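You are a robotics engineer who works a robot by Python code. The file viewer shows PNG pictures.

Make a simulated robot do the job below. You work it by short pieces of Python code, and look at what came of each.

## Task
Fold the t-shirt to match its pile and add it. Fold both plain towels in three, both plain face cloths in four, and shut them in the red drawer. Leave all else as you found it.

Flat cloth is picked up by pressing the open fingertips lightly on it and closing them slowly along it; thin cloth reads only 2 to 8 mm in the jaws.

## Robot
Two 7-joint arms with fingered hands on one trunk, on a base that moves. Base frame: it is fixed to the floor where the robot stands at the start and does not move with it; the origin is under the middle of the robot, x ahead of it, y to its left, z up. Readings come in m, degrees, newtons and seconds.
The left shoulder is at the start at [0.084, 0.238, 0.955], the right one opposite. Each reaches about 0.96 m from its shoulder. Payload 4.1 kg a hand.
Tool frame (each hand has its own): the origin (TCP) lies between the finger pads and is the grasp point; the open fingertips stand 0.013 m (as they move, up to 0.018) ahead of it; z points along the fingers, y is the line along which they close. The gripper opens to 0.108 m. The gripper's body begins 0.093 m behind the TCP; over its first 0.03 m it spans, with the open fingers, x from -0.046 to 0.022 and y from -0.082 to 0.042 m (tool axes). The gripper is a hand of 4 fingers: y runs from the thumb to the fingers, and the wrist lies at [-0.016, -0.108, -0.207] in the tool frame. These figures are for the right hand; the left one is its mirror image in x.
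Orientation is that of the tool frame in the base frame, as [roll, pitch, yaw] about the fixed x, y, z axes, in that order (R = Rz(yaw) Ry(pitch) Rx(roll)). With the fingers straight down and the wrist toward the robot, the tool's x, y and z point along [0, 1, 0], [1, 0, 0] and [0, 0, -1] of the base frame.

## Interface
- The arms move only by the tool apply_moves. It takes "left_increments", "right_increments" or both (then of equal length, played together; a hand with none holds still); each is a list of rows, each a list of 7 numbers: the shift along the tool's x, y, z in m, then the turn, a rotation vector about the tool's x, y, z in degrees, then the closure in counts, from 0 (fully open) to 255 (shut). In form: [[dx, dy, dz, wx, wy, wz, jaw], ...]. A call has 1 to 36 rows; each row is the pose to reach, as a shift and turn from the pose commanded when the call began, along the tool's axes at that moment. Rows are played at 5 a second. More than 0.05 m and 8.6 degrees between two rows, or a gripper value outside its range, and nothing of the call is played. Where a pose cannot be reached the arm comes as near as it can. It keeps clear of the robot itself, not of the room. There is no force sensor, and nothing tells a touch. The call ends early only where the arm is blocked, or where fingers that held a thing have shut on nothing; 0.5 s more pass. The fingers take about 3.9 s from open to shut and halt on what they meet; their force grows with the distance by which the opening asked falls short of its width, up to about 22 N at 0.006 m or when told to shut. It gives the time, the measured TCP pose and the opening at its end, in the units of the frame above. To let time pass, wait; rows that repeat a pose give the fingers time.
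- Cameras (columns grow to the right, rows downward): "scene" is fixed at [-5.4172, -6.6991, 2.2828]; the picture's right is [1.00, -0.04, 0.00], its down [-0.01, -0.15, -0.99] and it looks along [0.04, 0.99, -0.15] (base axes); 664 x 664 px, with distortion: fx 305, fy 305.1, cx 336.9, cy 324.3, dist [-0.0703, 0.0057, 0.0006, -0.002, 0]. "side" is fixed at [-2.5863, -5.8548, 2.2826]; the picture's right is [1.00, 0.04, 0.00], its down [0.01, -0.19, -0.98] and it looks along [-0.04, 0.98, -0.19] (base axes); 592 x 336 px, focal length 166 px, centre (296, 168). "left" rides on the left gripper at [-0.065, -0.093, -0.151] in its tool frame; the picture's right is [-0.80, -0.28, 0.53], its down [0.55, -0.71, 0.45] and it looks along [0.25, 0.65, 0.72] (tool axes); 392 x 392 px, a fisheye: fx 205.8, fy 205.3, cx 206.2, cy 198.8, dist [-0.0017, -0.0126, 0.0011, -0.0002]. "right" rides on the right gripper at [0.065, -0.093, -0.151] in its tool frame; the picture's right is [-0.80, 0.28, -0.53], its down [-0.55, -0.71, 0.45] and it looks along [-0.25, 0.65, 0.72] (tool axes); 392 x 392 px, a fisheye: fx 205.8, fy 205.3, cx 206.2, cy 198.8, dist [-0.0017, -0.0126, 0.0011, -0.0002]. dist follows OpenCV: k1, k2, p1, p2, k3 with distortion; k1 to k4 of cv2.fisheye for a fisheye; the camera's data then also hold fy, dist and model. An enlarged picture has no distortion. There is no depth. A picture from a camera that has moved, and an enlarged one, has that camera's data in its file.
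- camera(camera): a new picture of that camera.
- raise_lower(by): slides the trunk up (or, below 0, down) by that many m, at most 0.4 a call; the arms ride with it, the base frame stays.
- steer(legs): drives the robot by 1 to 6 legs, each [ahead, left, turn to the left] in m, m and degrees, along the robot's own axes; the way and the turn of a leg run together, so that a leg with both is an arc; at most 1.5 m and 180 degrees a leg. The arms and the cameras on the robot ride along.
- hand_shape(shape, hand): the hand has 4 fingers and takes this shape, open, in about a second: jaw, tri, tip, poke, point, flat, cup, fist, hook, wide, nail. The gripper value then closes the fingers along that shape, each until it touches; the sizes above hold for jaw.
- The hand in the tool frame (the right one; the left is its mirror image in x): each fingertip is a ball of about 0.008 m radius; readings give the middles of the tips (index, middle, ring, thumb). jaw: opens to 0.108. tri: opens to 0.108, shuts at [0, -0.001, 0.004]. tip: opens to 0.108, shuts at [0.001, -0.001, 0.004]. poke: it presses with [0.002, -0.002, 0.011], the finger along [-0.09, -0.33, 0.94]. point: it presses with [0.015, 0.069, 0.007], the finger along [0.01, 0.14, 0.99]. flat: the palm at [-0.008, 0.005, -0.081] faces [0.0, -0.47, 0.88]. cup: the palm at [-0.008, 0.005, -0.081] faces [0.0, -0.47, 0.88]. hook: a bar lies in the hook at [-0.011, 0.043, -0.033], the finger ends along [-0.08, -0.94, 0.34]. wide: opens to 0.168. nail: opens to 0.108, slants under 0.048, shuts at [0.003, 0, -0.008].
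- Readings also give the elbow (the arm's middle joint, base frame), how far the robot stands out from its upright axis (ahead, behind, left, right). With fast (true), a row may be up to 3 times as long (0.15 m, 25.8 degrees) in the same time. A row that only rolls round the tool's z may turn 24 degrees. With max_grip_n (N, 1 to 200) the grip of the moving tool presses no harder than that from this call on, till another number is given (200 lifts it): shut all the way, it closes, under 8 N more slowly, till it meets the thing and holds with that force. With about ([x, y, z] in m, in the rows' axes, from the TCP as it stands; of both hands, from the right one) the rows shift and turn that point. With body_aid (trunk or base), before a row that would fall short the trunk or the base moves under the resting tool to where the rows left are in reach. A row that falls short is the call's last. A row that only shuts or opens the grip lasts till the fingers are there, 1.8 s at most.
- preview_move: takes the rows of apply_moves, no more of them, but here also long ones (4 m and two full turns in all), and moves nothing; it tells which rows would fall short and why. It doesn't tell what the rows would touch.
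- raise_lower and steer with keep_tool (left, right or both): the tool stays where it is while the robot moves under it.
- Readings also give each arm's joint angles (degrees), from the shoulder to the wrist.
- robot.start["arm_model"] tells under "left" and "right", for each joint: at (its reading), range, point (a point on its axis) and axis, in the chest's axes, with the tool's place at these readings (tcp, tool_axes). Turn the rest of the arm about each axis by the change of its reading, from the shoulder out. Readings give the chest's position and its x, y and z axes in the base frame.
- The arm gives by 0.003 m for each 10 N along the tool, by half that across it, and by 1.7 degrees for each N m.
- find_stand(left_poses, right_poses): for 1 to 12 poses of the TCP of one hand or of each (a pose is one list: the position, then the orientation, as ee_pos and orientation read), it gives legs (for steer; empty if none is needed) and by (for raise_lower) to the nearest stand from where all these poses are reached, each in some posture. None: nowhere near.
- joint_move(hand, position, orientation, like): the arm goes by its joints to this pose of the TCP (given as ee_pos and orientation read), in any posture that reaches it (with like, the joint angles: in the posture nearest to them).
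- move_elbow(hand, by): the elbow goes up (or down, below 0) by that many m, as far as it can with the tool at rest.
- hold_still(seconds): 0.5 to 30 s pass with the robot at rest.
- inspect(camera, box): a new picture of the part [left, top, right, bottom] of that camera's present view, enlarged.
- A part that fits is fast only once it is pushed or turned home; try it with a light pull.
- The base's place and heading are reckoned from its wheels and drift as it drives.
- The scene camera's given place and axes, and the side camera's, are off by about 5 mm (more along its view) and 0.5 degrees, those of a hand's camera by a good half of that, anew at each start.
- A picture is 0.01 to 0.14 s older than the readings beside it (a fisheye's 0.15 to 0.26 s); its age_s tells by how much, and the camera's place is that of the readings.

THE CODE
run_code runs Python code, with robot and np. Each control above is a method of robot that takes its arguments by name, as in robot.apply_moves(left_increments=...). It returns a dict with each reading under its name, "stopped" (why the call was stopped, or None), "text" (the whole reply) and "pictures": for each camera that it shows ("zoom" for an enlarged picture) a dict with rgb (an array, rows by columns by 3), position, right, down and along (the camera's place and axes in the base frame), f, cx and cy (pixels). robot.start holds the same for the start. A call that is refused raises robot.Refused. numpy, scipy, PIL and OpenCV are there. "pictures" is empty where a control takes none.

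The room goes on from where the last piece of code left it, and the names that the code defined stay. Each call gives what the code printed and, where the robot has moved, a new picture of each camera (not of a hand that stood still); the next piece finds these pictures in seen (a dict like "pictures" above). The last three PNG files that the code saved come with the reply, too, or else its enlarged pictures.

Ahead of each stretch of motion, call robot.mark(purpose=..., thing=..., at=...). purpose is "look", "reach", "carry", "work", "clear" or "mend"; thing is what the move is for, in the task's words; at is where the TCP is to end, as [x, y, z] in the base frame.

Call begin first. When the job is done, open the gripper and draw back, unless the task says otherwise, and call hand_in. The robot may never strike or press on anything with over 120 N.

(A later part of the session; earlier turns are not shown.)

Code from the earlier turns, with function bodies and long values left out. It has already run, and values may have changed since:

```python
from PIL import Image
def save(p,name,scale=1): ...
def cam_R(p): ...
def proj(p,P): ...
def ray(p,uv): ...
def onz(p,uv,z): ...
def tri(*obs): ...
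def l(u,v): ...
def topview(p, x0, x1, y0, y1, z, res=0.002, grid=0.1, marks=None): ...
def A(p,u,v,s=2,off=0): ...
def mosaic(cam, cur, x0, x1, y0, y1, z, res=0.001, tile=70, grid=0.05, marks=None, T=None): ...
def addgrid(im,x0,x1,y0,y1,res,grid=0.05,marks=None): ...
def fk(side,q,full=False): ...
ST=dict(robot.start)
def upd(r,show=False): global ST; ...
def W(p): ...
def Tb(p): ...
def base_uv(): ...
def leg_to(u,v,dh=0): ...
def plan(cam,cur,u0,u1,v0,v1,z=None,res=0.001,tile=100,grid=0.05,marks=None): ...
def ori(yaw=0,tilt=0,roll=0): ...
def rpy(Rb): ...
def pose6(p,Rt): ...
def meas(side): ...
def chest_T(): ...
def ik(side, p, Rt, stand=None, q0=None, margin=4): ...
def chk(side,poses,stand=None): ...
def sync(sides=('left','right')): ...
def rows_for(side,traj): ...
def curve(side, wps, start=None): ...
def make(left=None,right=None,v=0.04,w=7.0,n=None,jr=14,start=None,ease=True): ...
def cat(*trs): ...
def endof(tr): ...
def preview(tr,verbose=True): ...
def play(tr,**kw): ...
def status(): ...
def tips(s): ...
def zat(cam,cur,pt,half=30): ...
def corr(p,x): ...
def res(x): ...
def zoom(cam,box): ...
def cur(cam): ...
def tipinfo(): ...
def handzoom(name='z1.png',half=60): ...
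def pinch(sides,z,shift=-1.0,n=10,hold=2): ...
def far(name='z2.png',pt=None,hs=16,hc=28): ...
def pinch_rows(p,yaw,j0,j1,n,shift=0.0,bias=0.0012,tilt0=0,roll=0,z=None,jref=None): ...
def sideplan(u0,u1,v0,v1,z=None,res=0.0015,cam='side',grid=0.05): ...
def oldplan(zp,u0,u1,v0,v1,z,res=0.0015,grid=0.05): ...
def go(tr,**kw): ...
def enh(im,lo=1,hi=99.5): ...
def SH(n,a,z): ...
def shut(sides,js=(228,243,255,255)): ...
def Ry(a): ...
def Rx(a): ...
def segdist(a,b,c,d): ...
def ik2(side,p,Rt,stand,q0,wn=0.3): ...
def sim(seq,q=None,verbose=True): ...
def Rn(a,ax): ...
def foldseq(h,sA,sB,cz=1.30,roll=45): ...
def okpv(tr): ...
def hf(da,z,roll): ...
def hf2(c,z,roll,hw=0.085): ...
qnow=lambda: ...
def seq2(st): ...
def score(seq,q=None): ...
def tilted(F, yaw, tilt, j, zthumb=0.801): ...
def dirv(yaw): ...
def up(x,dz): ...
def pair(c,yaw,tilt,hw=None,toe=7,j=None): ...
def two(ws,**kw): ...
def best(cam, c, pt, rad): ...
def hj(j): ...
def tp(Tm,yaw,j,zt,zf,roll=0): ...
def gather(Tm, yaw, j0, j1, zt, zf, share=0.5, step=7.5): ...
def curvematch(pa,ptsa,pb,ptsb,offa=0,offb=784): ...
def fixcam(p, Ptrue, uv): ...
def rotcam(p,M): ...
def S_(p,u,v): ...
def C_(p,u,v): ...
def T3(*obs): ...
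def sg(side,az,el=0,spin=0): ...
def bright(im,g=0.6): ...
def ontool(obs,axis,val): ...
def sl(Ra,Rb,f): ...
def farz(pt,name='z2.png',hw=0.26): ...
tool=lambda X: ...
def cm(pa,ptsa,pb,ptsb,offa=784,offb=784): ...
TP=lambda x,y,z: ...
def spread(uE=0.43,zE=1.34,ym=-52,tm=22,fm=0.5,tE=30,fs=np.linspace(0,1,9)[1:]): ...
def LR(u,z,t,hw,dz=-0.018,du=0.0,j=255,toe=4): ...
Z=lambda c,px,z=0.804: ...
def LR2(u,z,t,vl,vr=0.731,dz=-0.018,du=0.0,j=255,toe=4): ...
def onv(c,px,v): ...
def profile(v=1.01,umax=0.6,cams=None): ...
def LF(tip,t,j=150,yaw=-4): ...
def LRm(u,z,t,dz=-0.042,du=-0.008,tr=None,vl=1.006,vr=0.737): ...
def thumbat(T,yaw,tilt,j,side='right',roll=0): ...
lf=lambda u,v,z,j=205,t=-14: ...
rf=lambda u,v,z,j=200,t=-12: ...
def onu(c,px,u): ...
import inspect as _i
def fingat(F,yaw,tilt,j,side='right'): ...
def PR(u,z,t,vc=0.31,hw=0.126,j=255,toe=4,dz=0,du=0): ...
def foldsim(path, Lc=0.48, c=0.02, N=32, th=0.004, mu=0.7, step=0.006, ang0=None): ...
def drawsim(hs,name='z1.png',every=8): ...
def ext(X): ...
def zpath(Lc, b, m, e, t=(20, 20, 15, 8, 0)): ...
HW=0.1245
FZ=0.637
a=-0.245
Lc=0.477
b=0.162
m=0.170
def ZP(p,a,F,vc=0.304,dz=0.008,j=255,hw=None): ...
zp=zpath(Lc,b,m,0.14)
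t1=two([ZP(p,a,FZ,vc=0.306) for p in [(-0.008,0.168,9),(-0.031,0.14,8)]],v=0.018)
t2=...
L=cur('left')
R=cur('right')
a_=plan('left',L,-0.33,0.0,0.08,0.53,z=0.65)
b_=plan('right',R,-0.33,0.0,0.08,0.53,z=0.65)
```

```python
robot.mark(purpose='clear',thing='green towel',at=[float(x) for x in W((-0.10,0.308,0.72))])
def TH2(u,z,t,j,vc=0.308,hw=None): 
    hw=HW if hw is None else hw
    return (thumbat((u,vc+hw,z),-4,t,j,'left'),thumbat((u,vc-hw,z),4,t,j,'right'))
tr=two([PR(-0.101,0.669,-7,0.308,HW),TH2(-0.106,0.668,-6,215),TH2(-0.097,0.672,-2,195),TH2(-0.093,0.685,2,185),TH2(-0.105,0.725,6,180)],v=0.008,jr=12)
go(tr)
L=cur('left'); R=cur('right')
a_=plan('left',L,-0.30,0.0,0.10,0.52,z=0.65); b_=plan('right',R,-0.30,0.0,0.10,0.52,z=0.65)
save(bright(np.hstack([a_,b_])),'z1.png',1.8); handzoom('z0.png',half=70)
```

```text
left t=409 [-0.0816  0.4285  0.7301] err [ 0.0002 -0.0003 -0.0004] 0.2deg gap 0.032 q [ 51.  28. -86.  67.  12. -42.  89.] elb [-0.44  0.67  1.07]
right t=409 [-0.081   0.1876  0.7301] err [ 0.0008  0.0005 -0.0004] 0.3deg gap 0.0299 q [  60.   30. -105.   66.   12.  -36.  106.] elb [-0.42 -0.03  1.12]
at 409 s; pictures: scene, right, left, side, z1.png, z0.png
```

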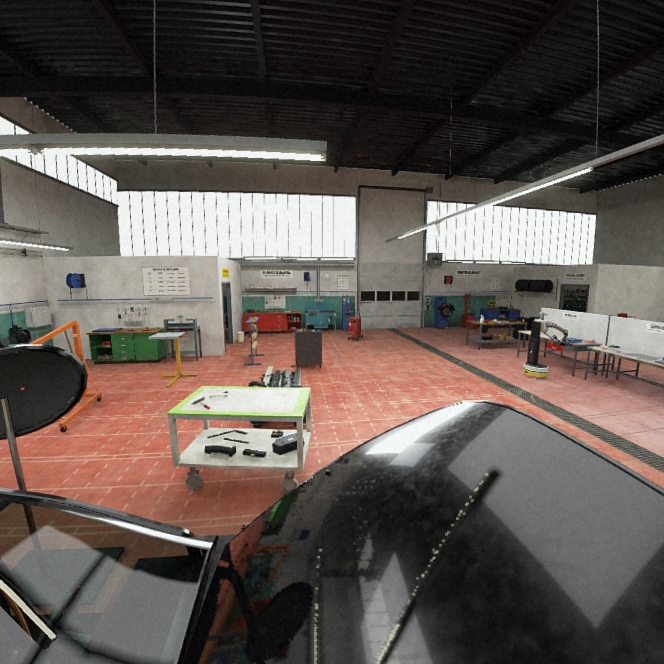

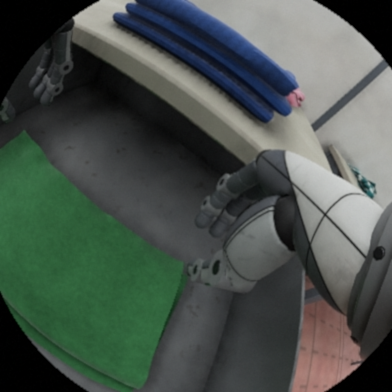

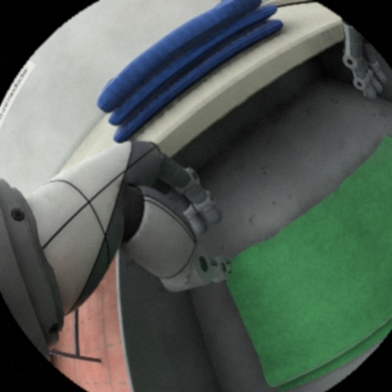

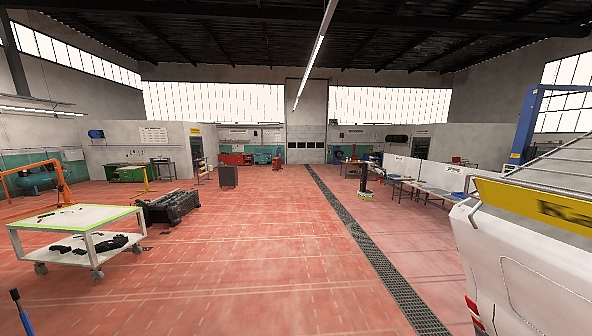

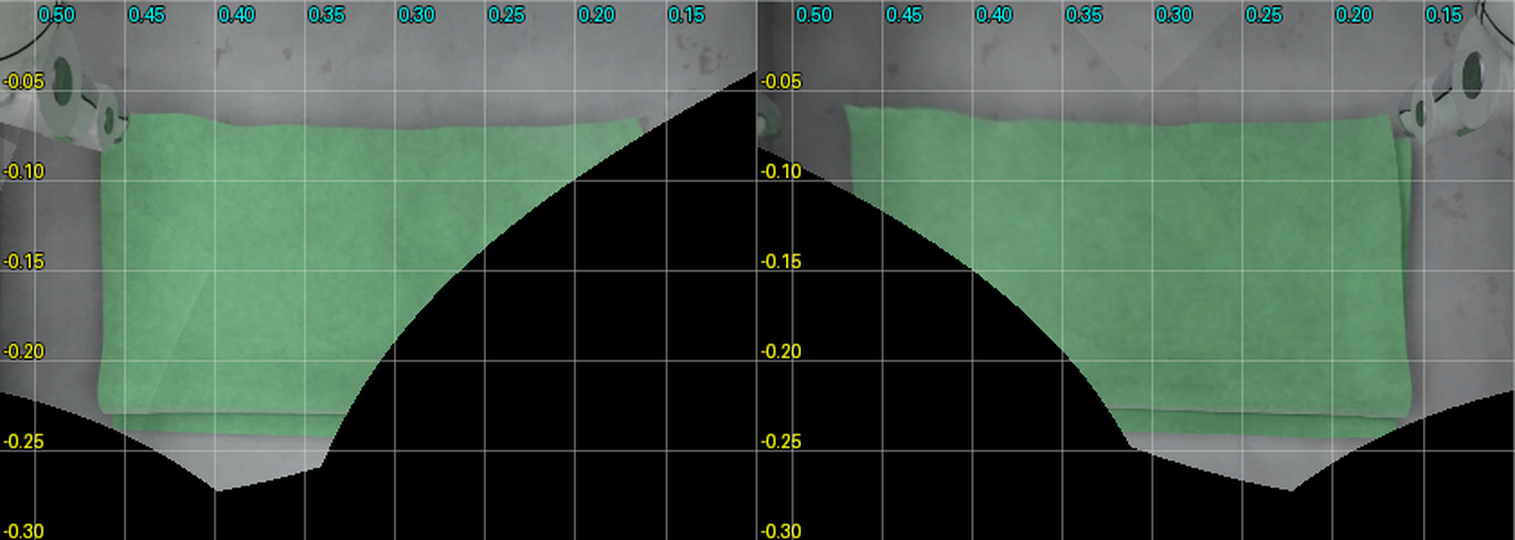

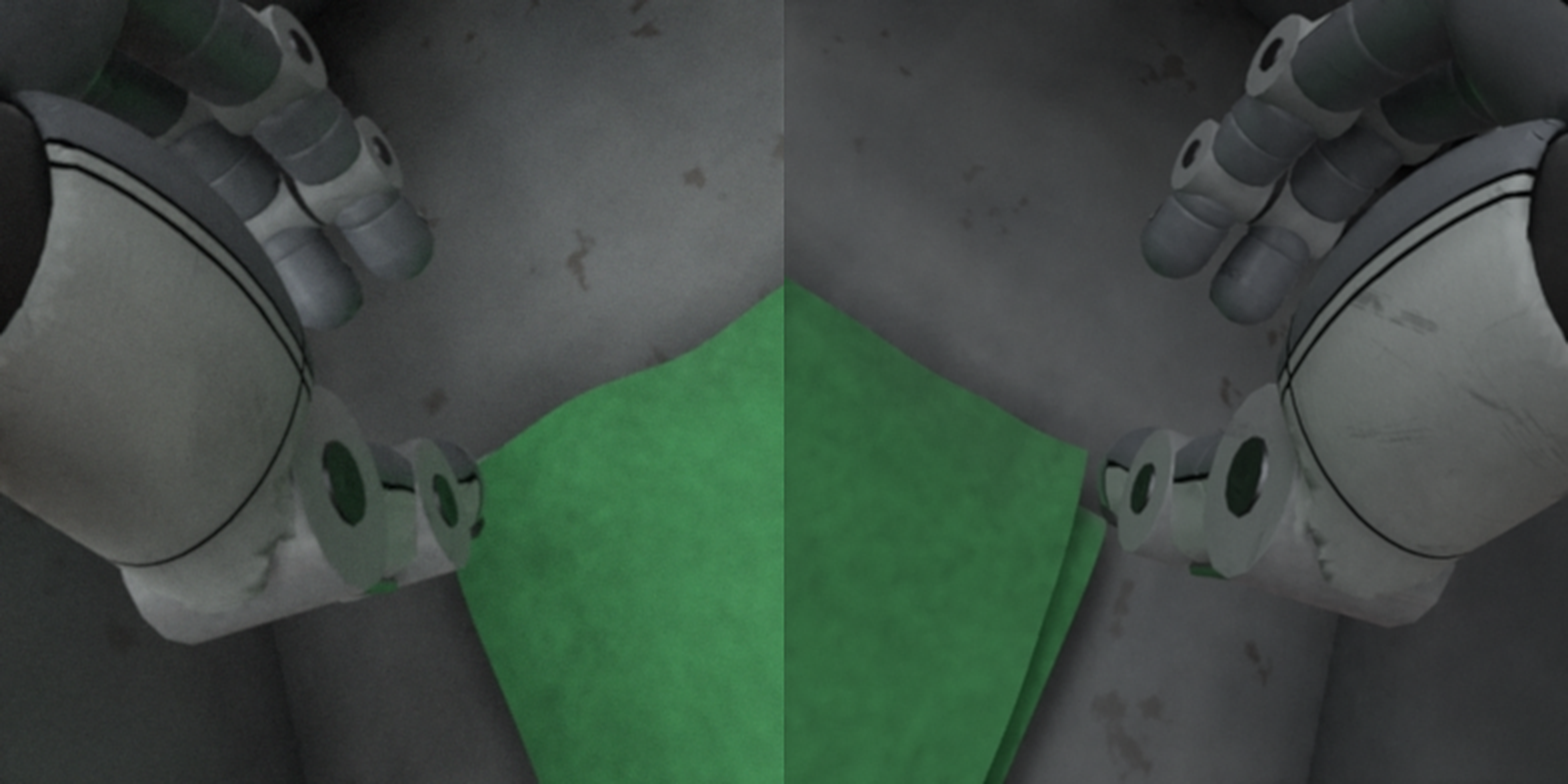

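```python
robot.mark(purpose='clear',thing='green towel',at=[float(x) for x in W((-0.17,0.308,1.08))])
tr=two([PR(-0.12,0.82,12,0.308,0.13,j=170),PR(-0.16,0.97,22,0.315,0.16,j=160),((np.array([-0.20,0.53,1.10]),ori(-15,30),150),(np.array([-0.15,0.14,1.10]),ori(0,30),150))],v=0.042)
go(tr)
L=cur('left'); R=cur('right')
zl=zat('left',L,(0.62,0.16,0.83),half=30); zr=zat('right',R,(0.62,0.16,0.83),half=30)
save(np.hstack([zl['rgb'],zr['rgb']]),'z1.png',2)
print(ST['text'][:1500] if 'text' in ST else ST.keys())
```

```text
left t=412 [-0.2003  0.5305  1.1   ] err [-0.0003  0.0005  0.    ] 0.3deg gap 0.0437 q [ 54.  77. -74. 133.   0. -53.  92.] elb [-0.55  0.89  1.26]
right t=412 [-0.1507  0.14    1.1008] err [-0.0007  0.      0.0008] 0.5deg gap 0.0426 q [ 79.  65. -98. 126.   5. -71. 109.] elb [-0.47 -0.18  1.32]
time: 0.0
left_ee_pos: [0.5736, 0.3534, 0.8644]
left_orientation: [-179.9, 0.1, 90.0]
left_finger_gap: 0.1076
left_shape: jaw
left_fingertips: [[-0.0089, 0.061, 0.0041], [0.0097, 0.0614, 0.0037], [0.0282, 0.0612, 0.0], [0.0072, -0.0611, 0.0027]]
left_joint angles: [38.9, 66.1, -9.8, 130.2, 63.1, -100.9, 50.8]
left_elbow: [0.268, 0.563, 0.867]
right_ee_pos: [0.5593, -0.0532, 0.8323]
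right_orientation: [-179.9, 0.1, 90.0]
right_finger_gap: 0.1079
right_shape: jaw
right_fingertips: [[0.0093, 0.0606, 0.0036], [-0.0101, 0.0619, 0.0038], [-0.0279, 0.0614, 0.0], [-0.0067, -0.0606, 0.0018]]
right_joint angles: [86.8, 48.4, -60.2, 113.2, -116.0, 94.2, -100.7]
right_elbow: [0.434, -0.401, 1.018]
trunk travel left (down, up): [-0.457, 0.483]
robot x, y, heading: [-0.0017, -0.0007, 0.2]
stands out: [0.66, 0.29, 0.65, 0.47]
chest position: [0.0038, 0.001, 0.9497]
chest axes: [[1.0, 0.0, -0.004], [0.0, 1.0, -0.0011], [0.004, 0.0011, 1.0]]
at 412 s; pictures: scene, right, left, side, z1.png
```

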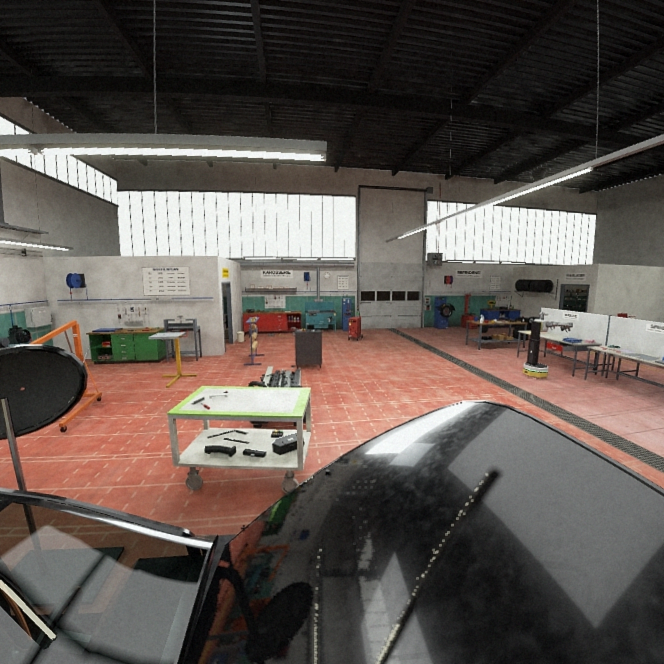

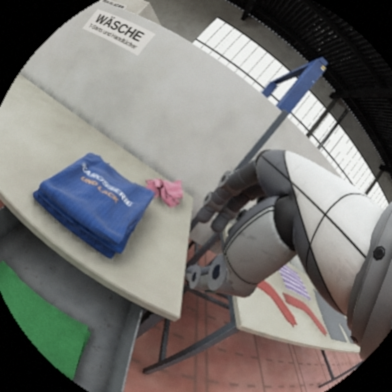

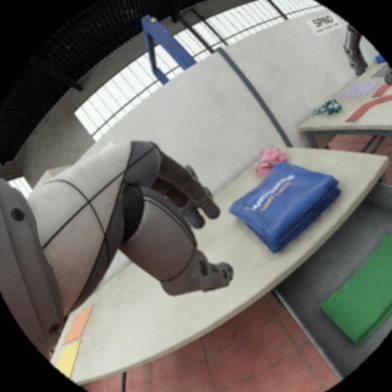

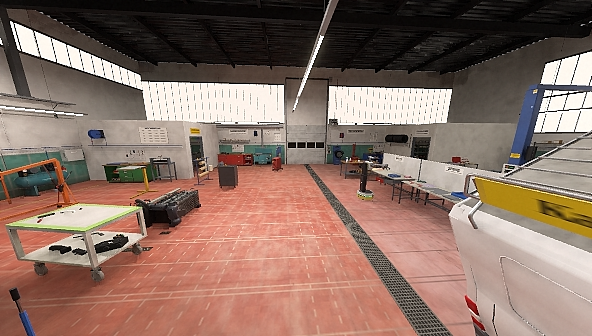

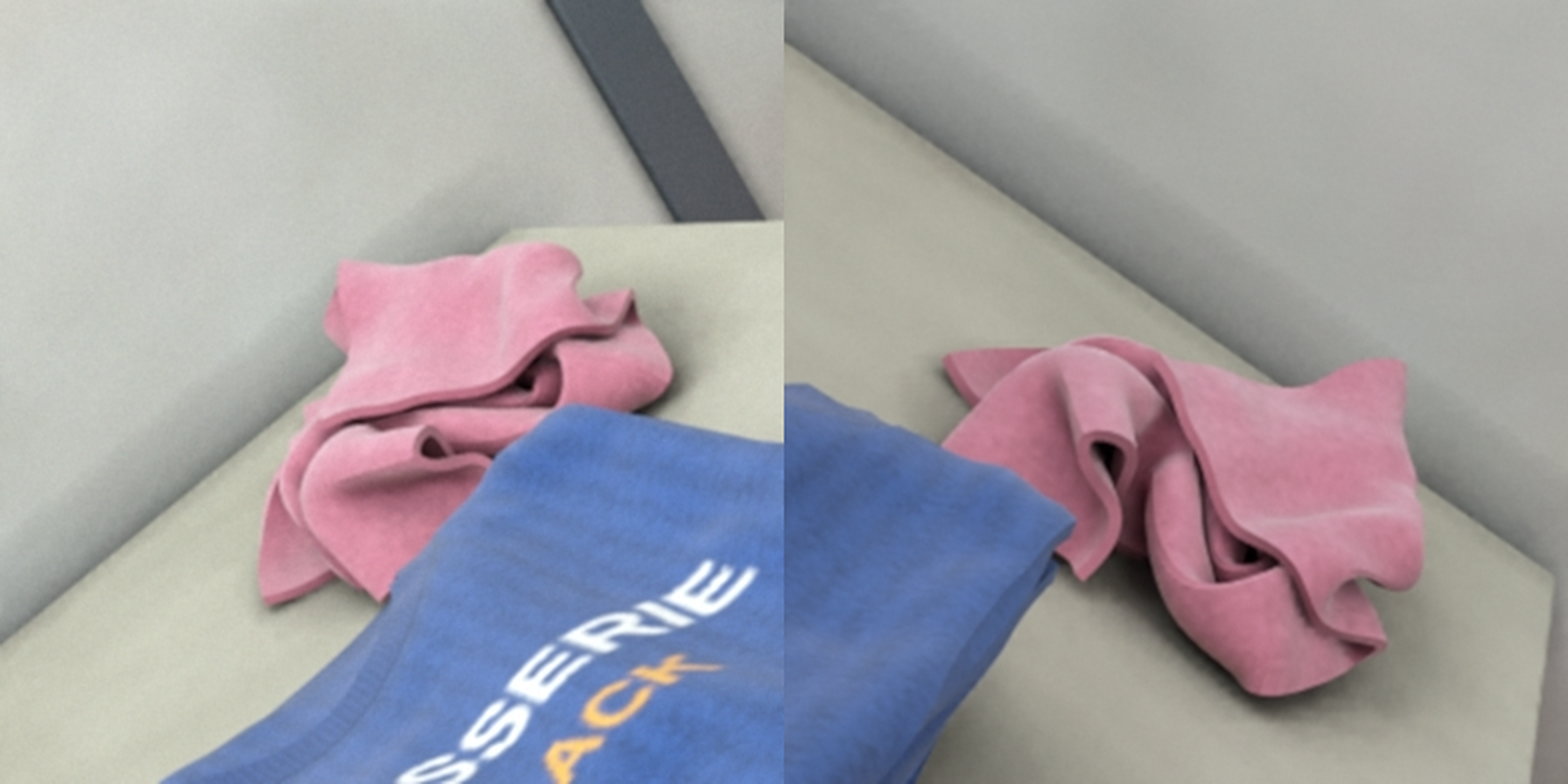

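```python
print('C2',T3(A(zl,270,605),A(zr,945,356,off=784)))
print('right end',T3(A(zl,632,291),A(zr,1386,640,off=784)))
print('peak',T3(A(zl,340,262),A(zr,1405,360,off=784)))
print('loop',T3(A(zl,428,432),A(zr,1105,437,off=784)))
print('near tip',[Z(*A(zr,1082,580,off=784),z) for z in (0.803,0.82)])
zl3=zat('left',L,(0.62,0.15,0.83),half=18); zr3=zat('right',R,(0.62,0.15,0.83),half=20)
save(np.hstack([zl3['rgb'],zr3['rgb']]),'z1.png',2)
cs,cc=farz((0.62,0.15,0.83),hw=0.2)
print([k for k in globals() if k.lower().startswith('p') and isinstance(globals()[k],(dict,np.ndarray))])
import os; print([f for f in os.listdir('.') if not f[0].isdigit()])
```

```text
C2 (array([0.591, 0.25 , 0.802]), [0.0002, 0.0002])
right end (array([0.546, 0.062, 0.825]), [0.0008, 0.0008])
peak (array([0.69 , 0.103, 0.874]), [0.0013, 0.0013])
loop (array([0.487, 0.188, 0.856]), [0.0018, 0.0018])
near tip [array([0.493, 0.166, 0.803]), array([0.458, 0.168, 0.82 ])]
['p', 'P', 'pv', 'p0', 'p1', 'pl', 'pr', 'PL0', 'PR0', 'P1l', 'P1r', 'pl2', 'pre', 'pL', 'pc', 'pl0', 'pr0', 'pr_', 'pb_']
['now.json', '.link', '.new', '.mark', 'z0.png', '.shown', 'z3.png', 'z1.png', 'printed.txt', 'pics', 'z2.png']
at 412 s; pictures: z1.png, z2.png
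```

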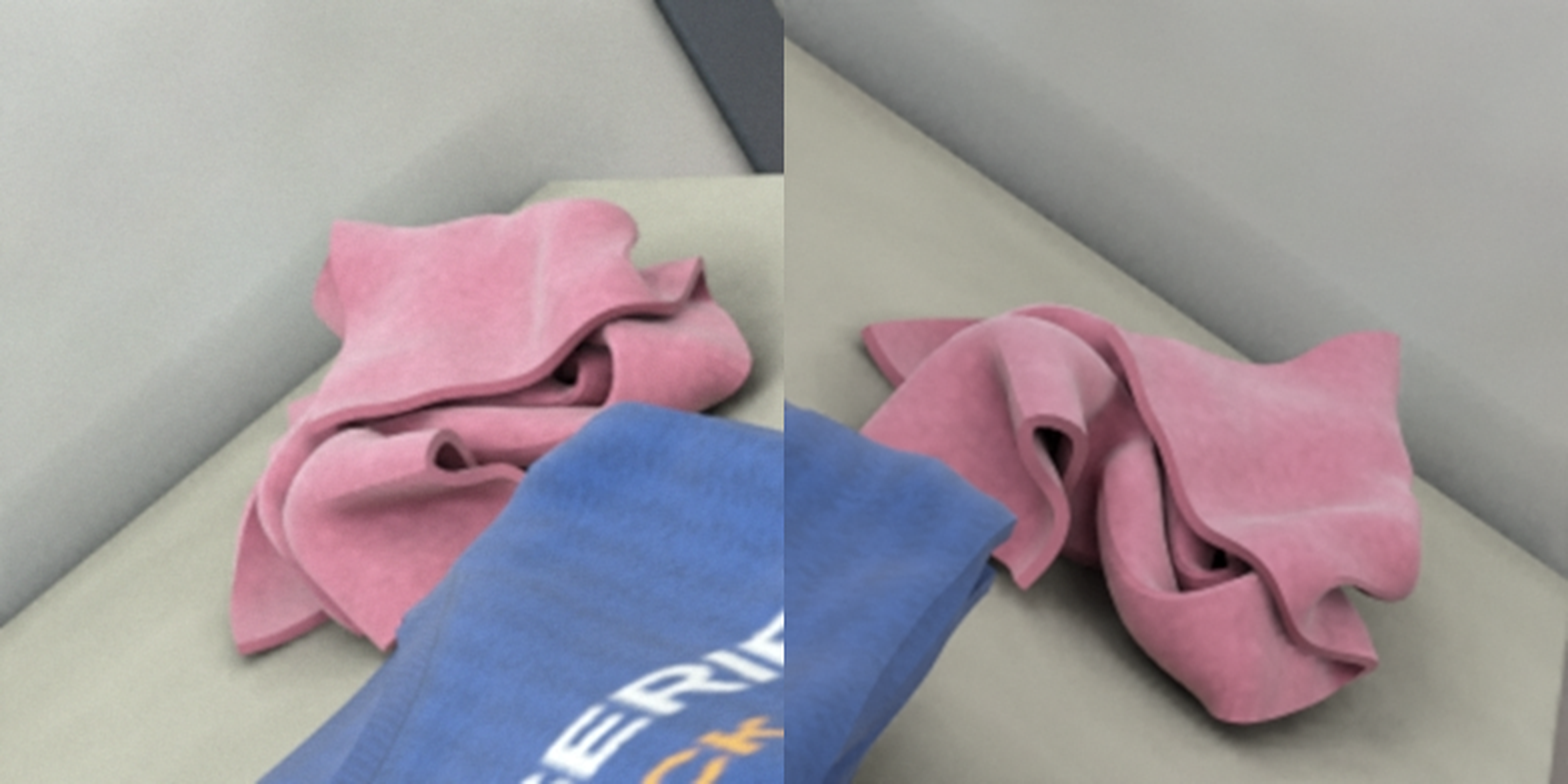

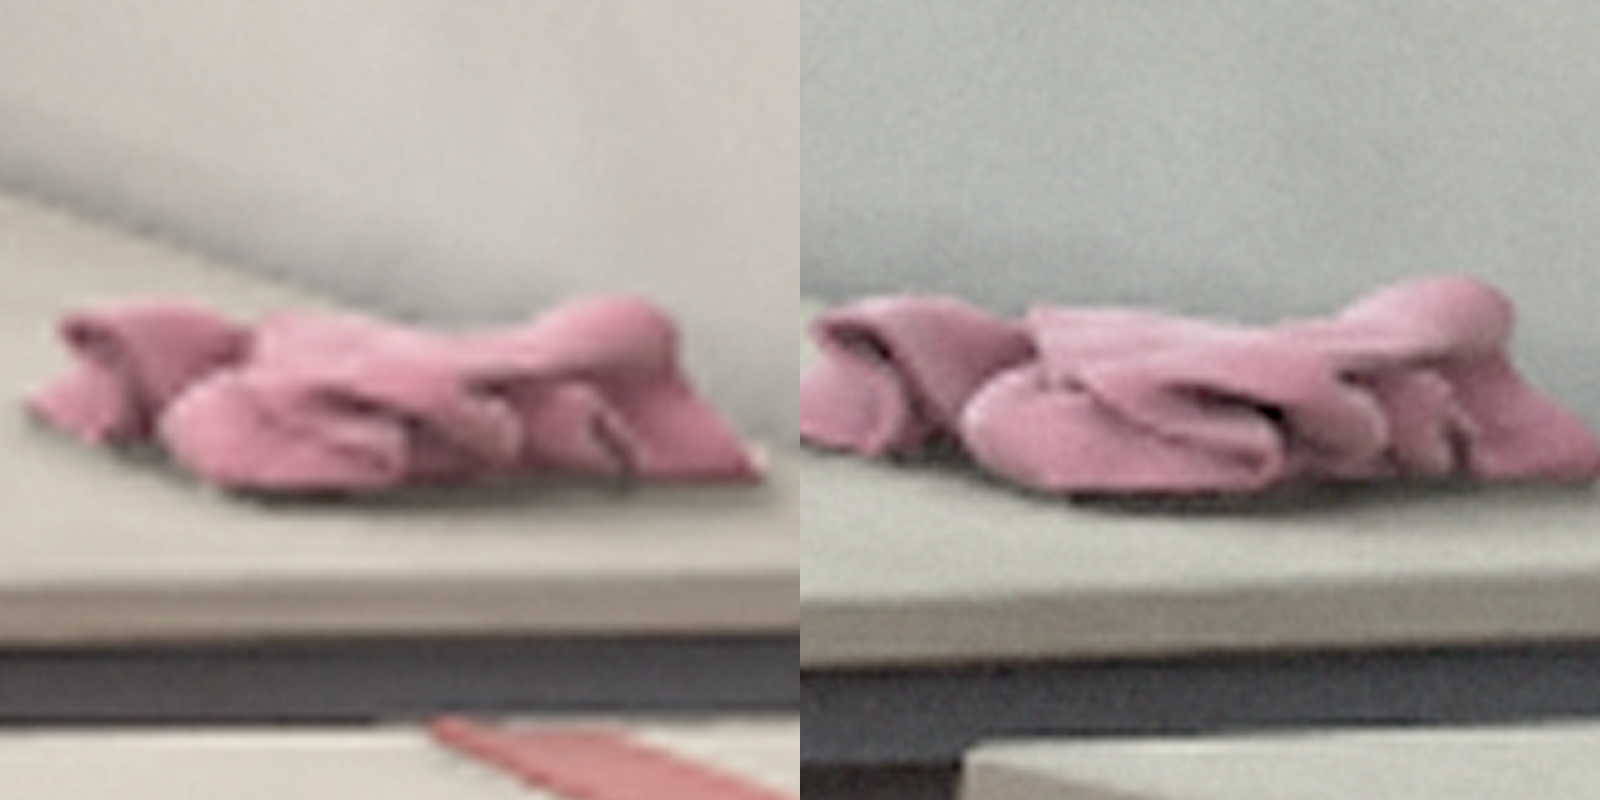

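```python
robot.mark(purpose='reach',thing='pink towel',at=[float(x) for x in W((0.475,0.53,1.10))])
l1=leg_to(-0.70,0.72); print(l1)
r=upd(robot.steer(legs=[l1,[0.49,0.0,0.0]])); sync(); print(r['stopped'],base_uv()); status()
L=cur('left'); R=cur('right')
zl3=zat('left',L,(0.6,0.15,0.83),half=30)
save(np.hstack([zl3['rgb'],R['rgb']]),'z1.png',2)
```

```text
[0.12107303414831108, 0.39548708182287906, 1.0000000000000007]
None (np.float64(-0.2332666916552425), np.float64(0.7206623485129621), np.float64(0.7000000000000002))
left t=418 [0.3868 0.9458 1.1004] err [0. 0. 0.] 0.0deg gap 0.0437 q [ 54.  77. -74. 133.   0. -53.  92.] elb [0.03 1.3  1.26]
right t=418 [0.4464 0.5568 1.1015] err [0. 0. 0.] 0.0deg gap 0.0426 q [ 79.  65. -97. 126.   5. -71. 110.] elb [0.14 0.23 1.32]
at 418 s; pictures: scene, right, left, side, z1.png
```

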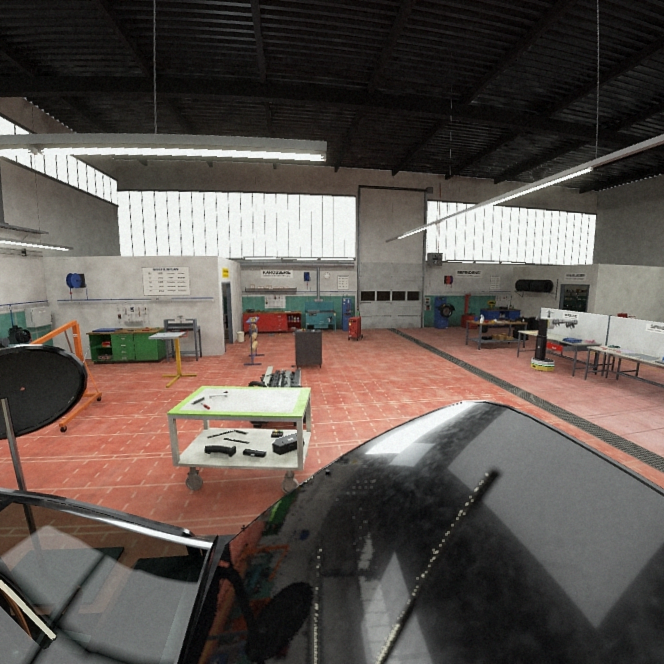

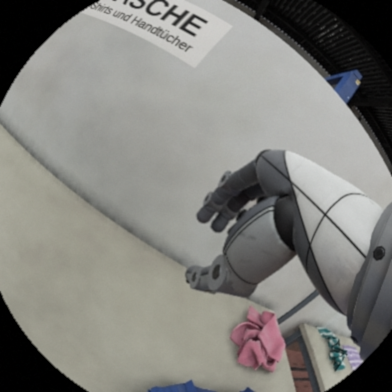

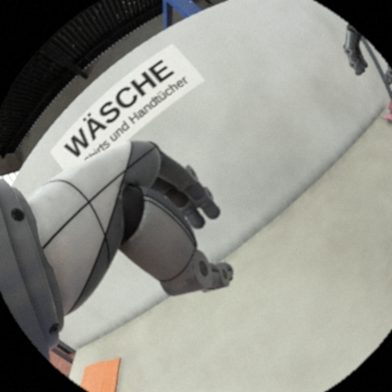

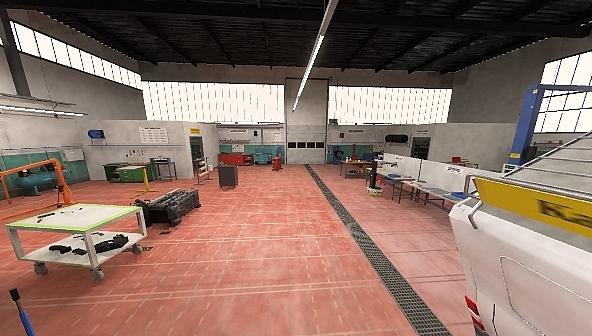

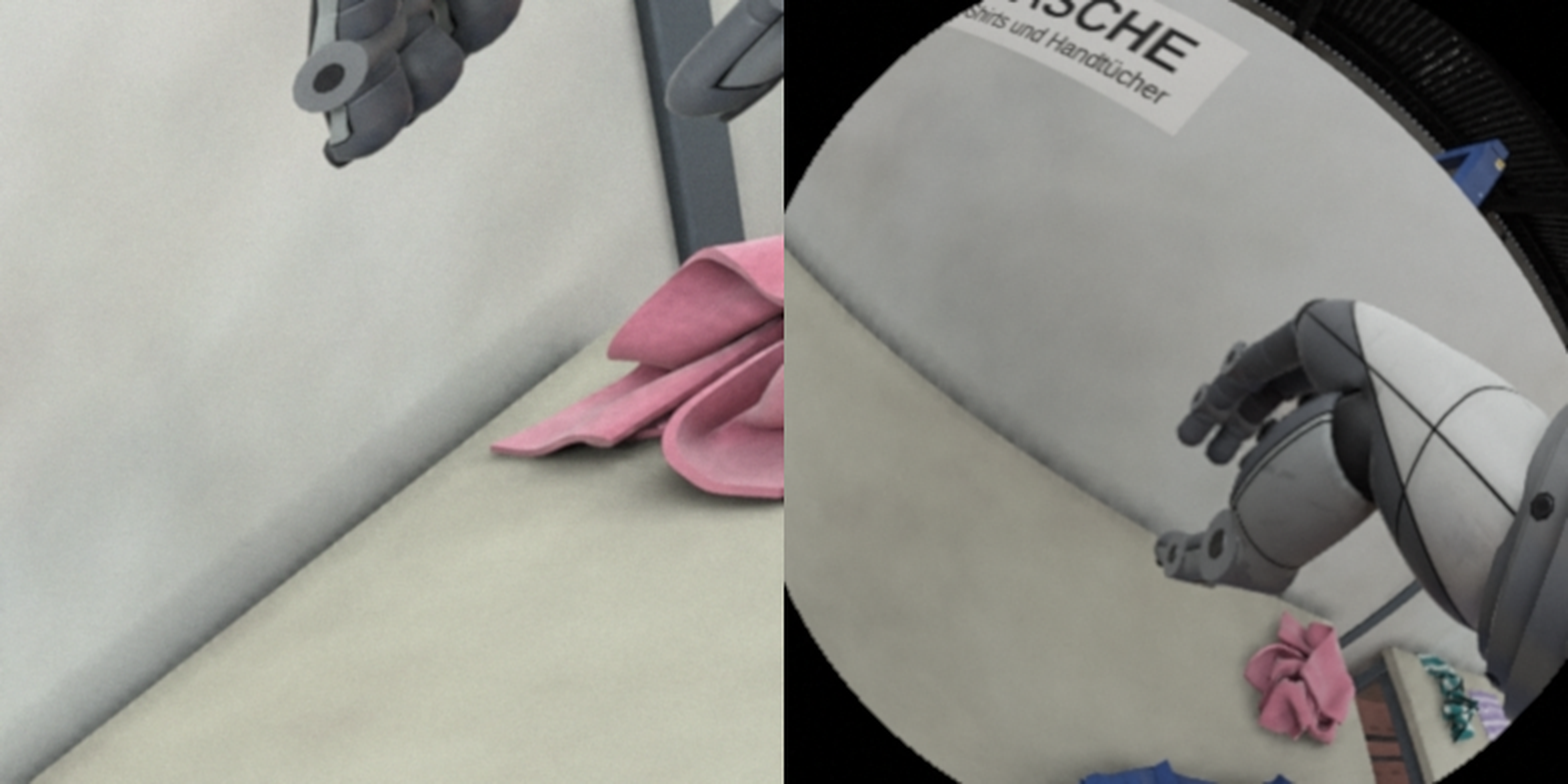

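```python
R2=R; zr4=zat('right',R,(0.6,0.14,0.83),half=36)
b_=plan('right',R,0.42,0.80,0.0,0.32,z=0.83,res=0.0005)
im=np.array(Image.fromarray(zr4['rgb']).resize((784,784),Image.LANCZOS))
save(np.hstack([im,np.vstack([b_,np.zeros((784-b_.shape[0],b_.shape[1],3),np.uint8)])]),'z1.png')
```

```text
at 418 s; pictures: z1.png
```

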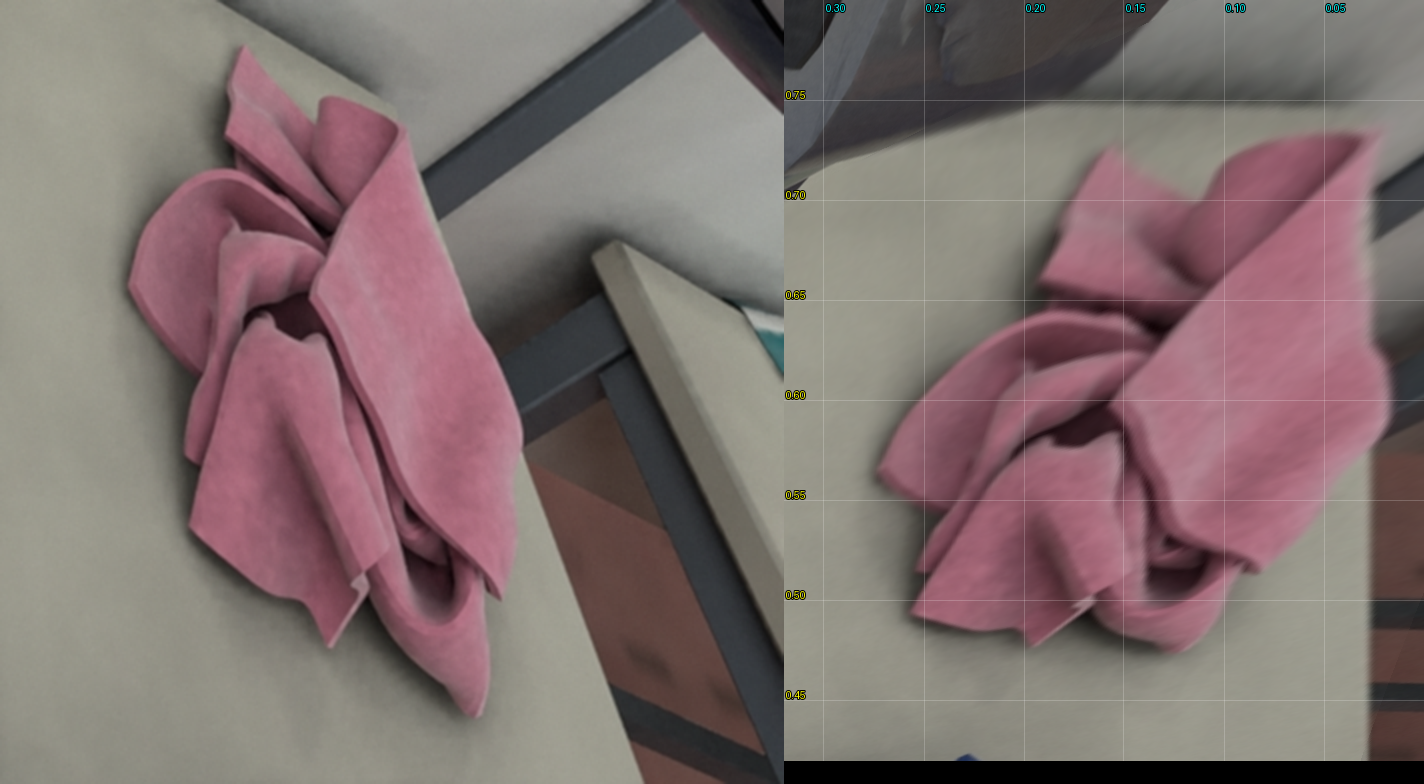

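```python
for z in (0.85,0.86,0.87): print(Z(*A(zr4,311,293),z))
st=(*base_uv(),1.28)
for yaw,t in ((-50,25),(-60,25),(-70,20),(-60,30)):
    sim([(st,None,(np.array([0.575,0.19,0.86]),ori(yaw,t),150))],q=qnow())
robot.mark(purpose='reach',thing='pink towel',at=[float(x) for x in W((0.575,0.19,0.86))])
tr=make(right=[((0.50,0.36,1.04),ori(-30,28),150),((0.545,0.235,0.945),ori(-55,25),150)],v=0.04)
go(tr)
R3=cur('right'); zr5=zat('right',R3,(0.58,0.18,0.85),half=60)
save(np.hstack([zr4['rgb'],zr5['rgb']]),'z1.png',2)
```

```text
[0.583 0.181 0.85 ]
[0.575 0.194 0.86 ]
[0.566 0.207 0.87 ]
 R e0.000 [ 57  49 -95  58  17 -58 122] elb[0.15 0.26 1.16]
 R e0.000 [ 59  44 -94  52  24 -65 122] elb[0.17 0.29 1.15]
 R e0.000 [ 62  39 -97  42  39 -67 119] elb[0.19 0.33 1.16]
 R e0.000 [ 59  43 -98  51  21 -67 126] elb[0.17 0.3  1.15]
left t=422 [0.3882 0.9454 1.0998] err [ 0.0015 -0.0004 -0.0006] 0.0deg gap 0.0437 q [ 54.  77. -74. 133.   0. -53.  92.] elb [0.03 1.3  1.26]
right t=422 [0.5473 0.2358 0.9433] err [ 0.0023  0.0008 -0.0017] 0.4deg gap 0.0426 q [ 66.  58. -97.  80.  24. -76. 123.] elb [0.15 0.24 1.23]
at 422 s; pictures: scene, right, side, z1.png
```

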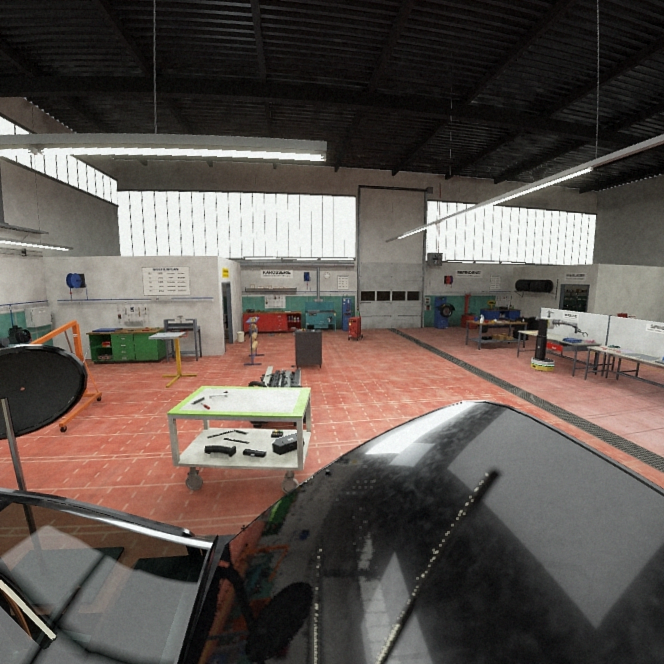

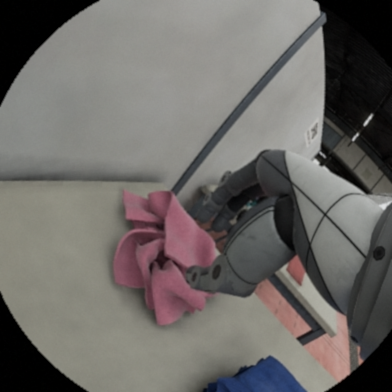

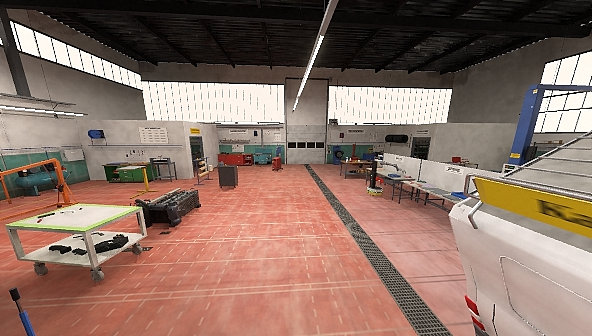

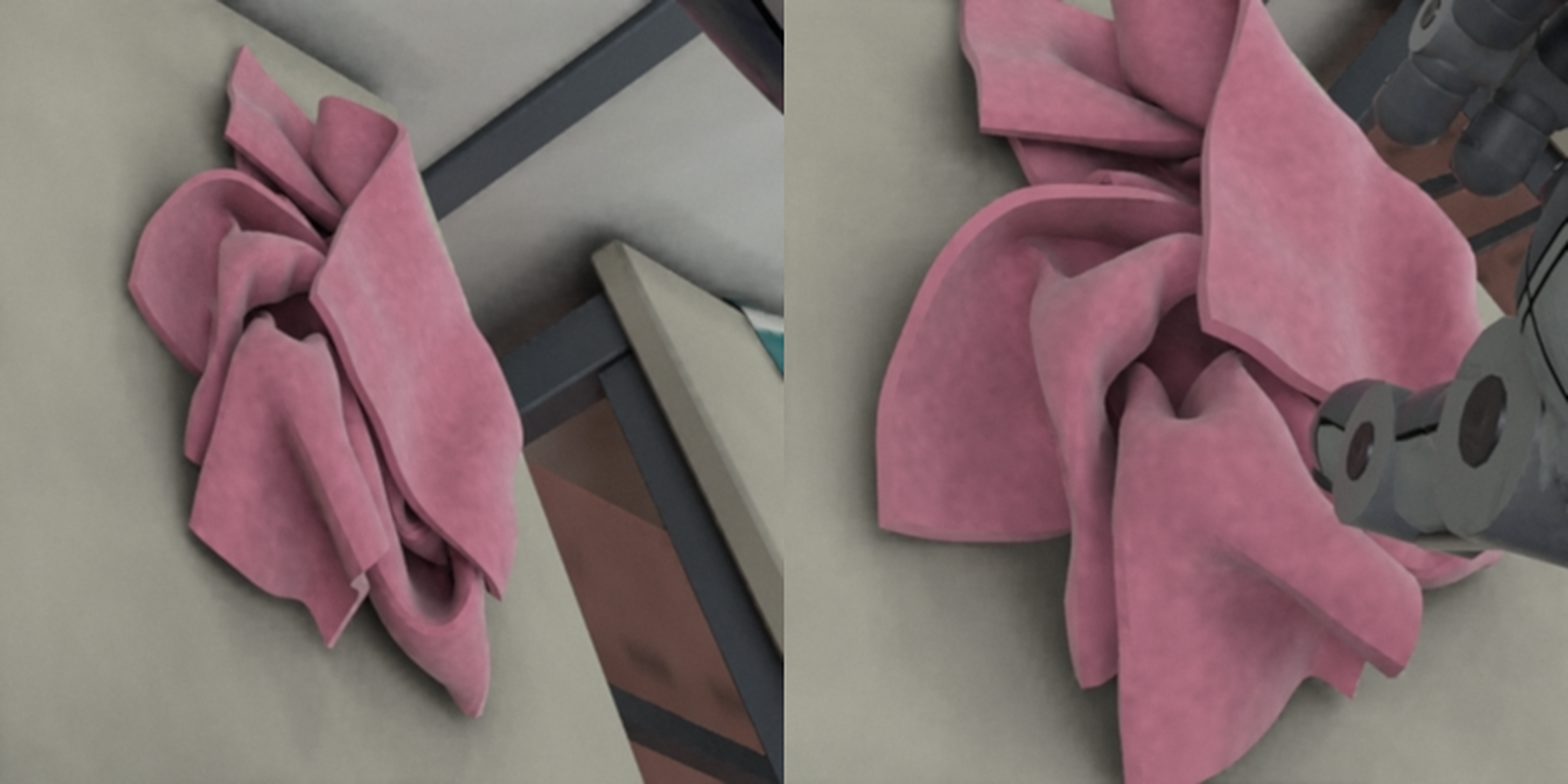

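```python
def T45(p4,p5): return T3(A(zr4,*p4),A(zr5,*p5,off=784))
print('C3',T45((313,292),(1207,320)))
print('lump peak1',T45((262,314),(1140,364)),'peak2',T45((318,335),(1232,352)),'notch',T45((305,342),(1180,418)))
print('C2',T45((129,287),(880,528)),'far fold tip',T45((234,218),(1037,252)))
tool=lambda X:''
print('edge A'); cm(zr5,[(1205,280),(1204,200),(1210,120),(1245,10)],zr4,[(313,292),(328,255),(345,212),(400,130)],offa=784,offb=0)
print('edge B'); cm(zr5,[(1250,338),(1300,372),(1330,392)],zr4,[(313,292),(340,335),(360,390),(385,450),(410,505)],offa=784,offb=0)
print('fold top'); cm(zr5,[(1180,255),(1130,285),(1090,330)],zr4,[(322,258),(290,250),(250,265),(232,310),(215,370)],offa=784,offb=0)
print(Z(*A(zr5,1185,335,off=784),0.85),Z(*A(zr5,1185,335,off=784),0.83))
```

```text
C3 (array([0.585, 0.18 , 0.849]), [0.0017, 0.0017])
lump peak1 (array([0.593, 0.175, 0.814]), [0.0009, 0.0009]) peak2 (array([0.578, 0.166, 0.835]), [0.001, 0.001]) notch (array([0.565, 0.195, 0.844]), [0.0067, 0.0067])
C2 (array([0.586, 0.249, 0.803]), [0.0029, 0.0029]) far fold tip (array([0.637, 0.177, 0.809]), [0.0027, 0.0027])
edge A
(1205, 280) [313. 292.] [0.604 0.15  0.827] [0.0003, 0.0003] 
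(1204, 200) [328. 255.] [0.633 0.121 0.821] [0.0, 0.0] 
(1210, 120) [348. 207.] [0.657 0.105 0.83 ] [0.0001, 0.0001] 
(1245, 10) [392. 142.] [0.677 0.097 0.864] [0.0, 0.0] 
edge B
(1250, 338) [326. 312.] [0.574 0.181 0.855] [0.0, 0.0] 
(1300, 372) [348. 358.] [0.56  0.171 0.854] [0.0, 0.0] 
(1330, 392) [365. 402.] [0.554 0.154 0.843] [0.0, 0.0] 
fold top
(1180, 255) [302. 253.] [0.608 0.168 0.841] [0.0, 0.0] 
(1130, 285) [268. 258.] [0.612 0.173 0.824] [0.0001, 0.0001] 
(1090, 330) [225. 336.] [0.642 0.105 0.727] [0.0, 0.0] 
[0.583 0.193 0.85 ] [0.59  0.173 0.83 ]
at 422 s; pictures: none, as the robot has not moved
```

```python
for p3 in ((1118,328),(1110,322),(1125,345)):
    print(p3,T3(A(zr5,1207,320,off=784),A(zr3,*p3,off=784)))
print(T3(A(zr5,1207,320,off=784),(cs,(266,313))),T3(A(zr5,1207,320,off=784),(cc,(1032,308))))
print('C2',Z(*A(zr5,880,528,off=784),0.803),Z(*A(zr3,864,330,off=784),0.803))
cm(zr5,[(1207,320),(1205,280),(1250,338),(1300,372)],zl,[(283,500),(290,455),(315,425),(345,412),(420,398),(490,385),(530,358),(560,333)],offa=784,offb=0)
cm(zr5,[(1207,320),(1250,338),(1300,372),(1330,392)],zr3,[(1080,312),(1118,328),(1135,380),(1165,460),(1200,520),(1250,555)],offa=784,offb=784)
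cm(zr5,[(1140,364),(1232,352),(1180,418),(1180,240),(1130,275),(1050,290)],zr3,[(940,360),(985,322),(1030,316),(1075,335),(1115,378)],offa=784,offb=784)
```

```text
(1118, 328) (array([0.584, 0.186, 0.853]), [0.0007, 0.0007])
(1110, 322) (array([0.583, 0.189, 0.854]), [0.0002, 0.0002])
(1125, 345) (array([0.585, 0.181, 0.849]), [0.0009, 0.0009])
(array([0.584, 0.189, 0.857]), [0.0025, 0.0025]) (array([0.584, 0.189, 0.857]), [0.0024, 0.0024])
C2 [0.588 0.252 0.803] [0.588 0.249 0.803]
(1207, 320) [315. 425.] [0.582 0.192 0.857] [0.0, 0.0] 
(1205, 280) [341. 414.] [0.595 0.175 0.849] [0.0001, 0.0001] 
(1250, 338) [341. 414.] [0.573 0.183 0.857] [0.0001, 0.0001] 
(1300, 372) [388. 404.] [0.561 0.168 0.851] [0.0, 0.0] 
(1207, 320) [1112.  325.] [0.583 0.188 0.853] [0.0001, 0.0001] 
(1250, 338) [1175.  478.] [0.584 0.144 0.822] [0.0, 0.0] 
(1300, 372) [1184.  493.] [0.566 0.14  0.827] [0.0, 0.0] 
(1330, 392) [1190.  504.] [0.556 0.137 0.829] [0.0, 0.0] 
(1140, 364) [1053.  326.] [0.584 0.203 0.842] [0.0, 0.0] 
(1232, 352) [1115.  378.] [0.576 0.177 0.843] [0.001, 0.001] 
(1180, 418) [1038.  319.] [0.566 0.207 0.848] [0.0001, 0.0001] 
(1180, 240) [1115.  378.] [0.609 0.172 0.837] [0.0085, 0.0085] 
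(1130, 275) [1115.  378.] [0.613 0.176 0.828] [0.0008, 0.0008] 
(1050, 290) [1055.  326.] [0.616 0.202 0.829] [0.0, 0.0]
at 422 s; pictures: none, as the robot has not moved
```

```python
YW=-74; TL=35
tr=make(right=[thumbat((0.578,0.213,0.885),YW+3,TL-2,168),thumbat((0.584,0.205,0.860),YW,TL,172),thumbat((0.585,0.203,0.843),YW,TL,172)],v=0.018)
go(tr)
R4=cur('right'); zr6=zat('right',R4,meas('right')[0],half=45); cs,cc=farz((0.58,0.19,0.86),hw=0.12)
save(bright(zr6['rgb'],0.75),'z1.png',2); print(tips('right'))
```

```text
NOT PLAYED 8 right hand would fall short: row 6, 7, 8 (row 6: the arm is stretched; short by 0.005 m and 1.0 degrees; the last pose is in reach with the trunk moved by -0.05 m; with body_aid the robot looks for a place from which the rows are in reach)
right 
[[0.571  0.2188 0.9521]
 [0.5561 0.2065 0.9512]
 [0.5406 0.1971 0.9549]
 [0.5305 0.2553 0.9269]]
at 422 s; pictures: scene, side, z2.png, z1.png
```

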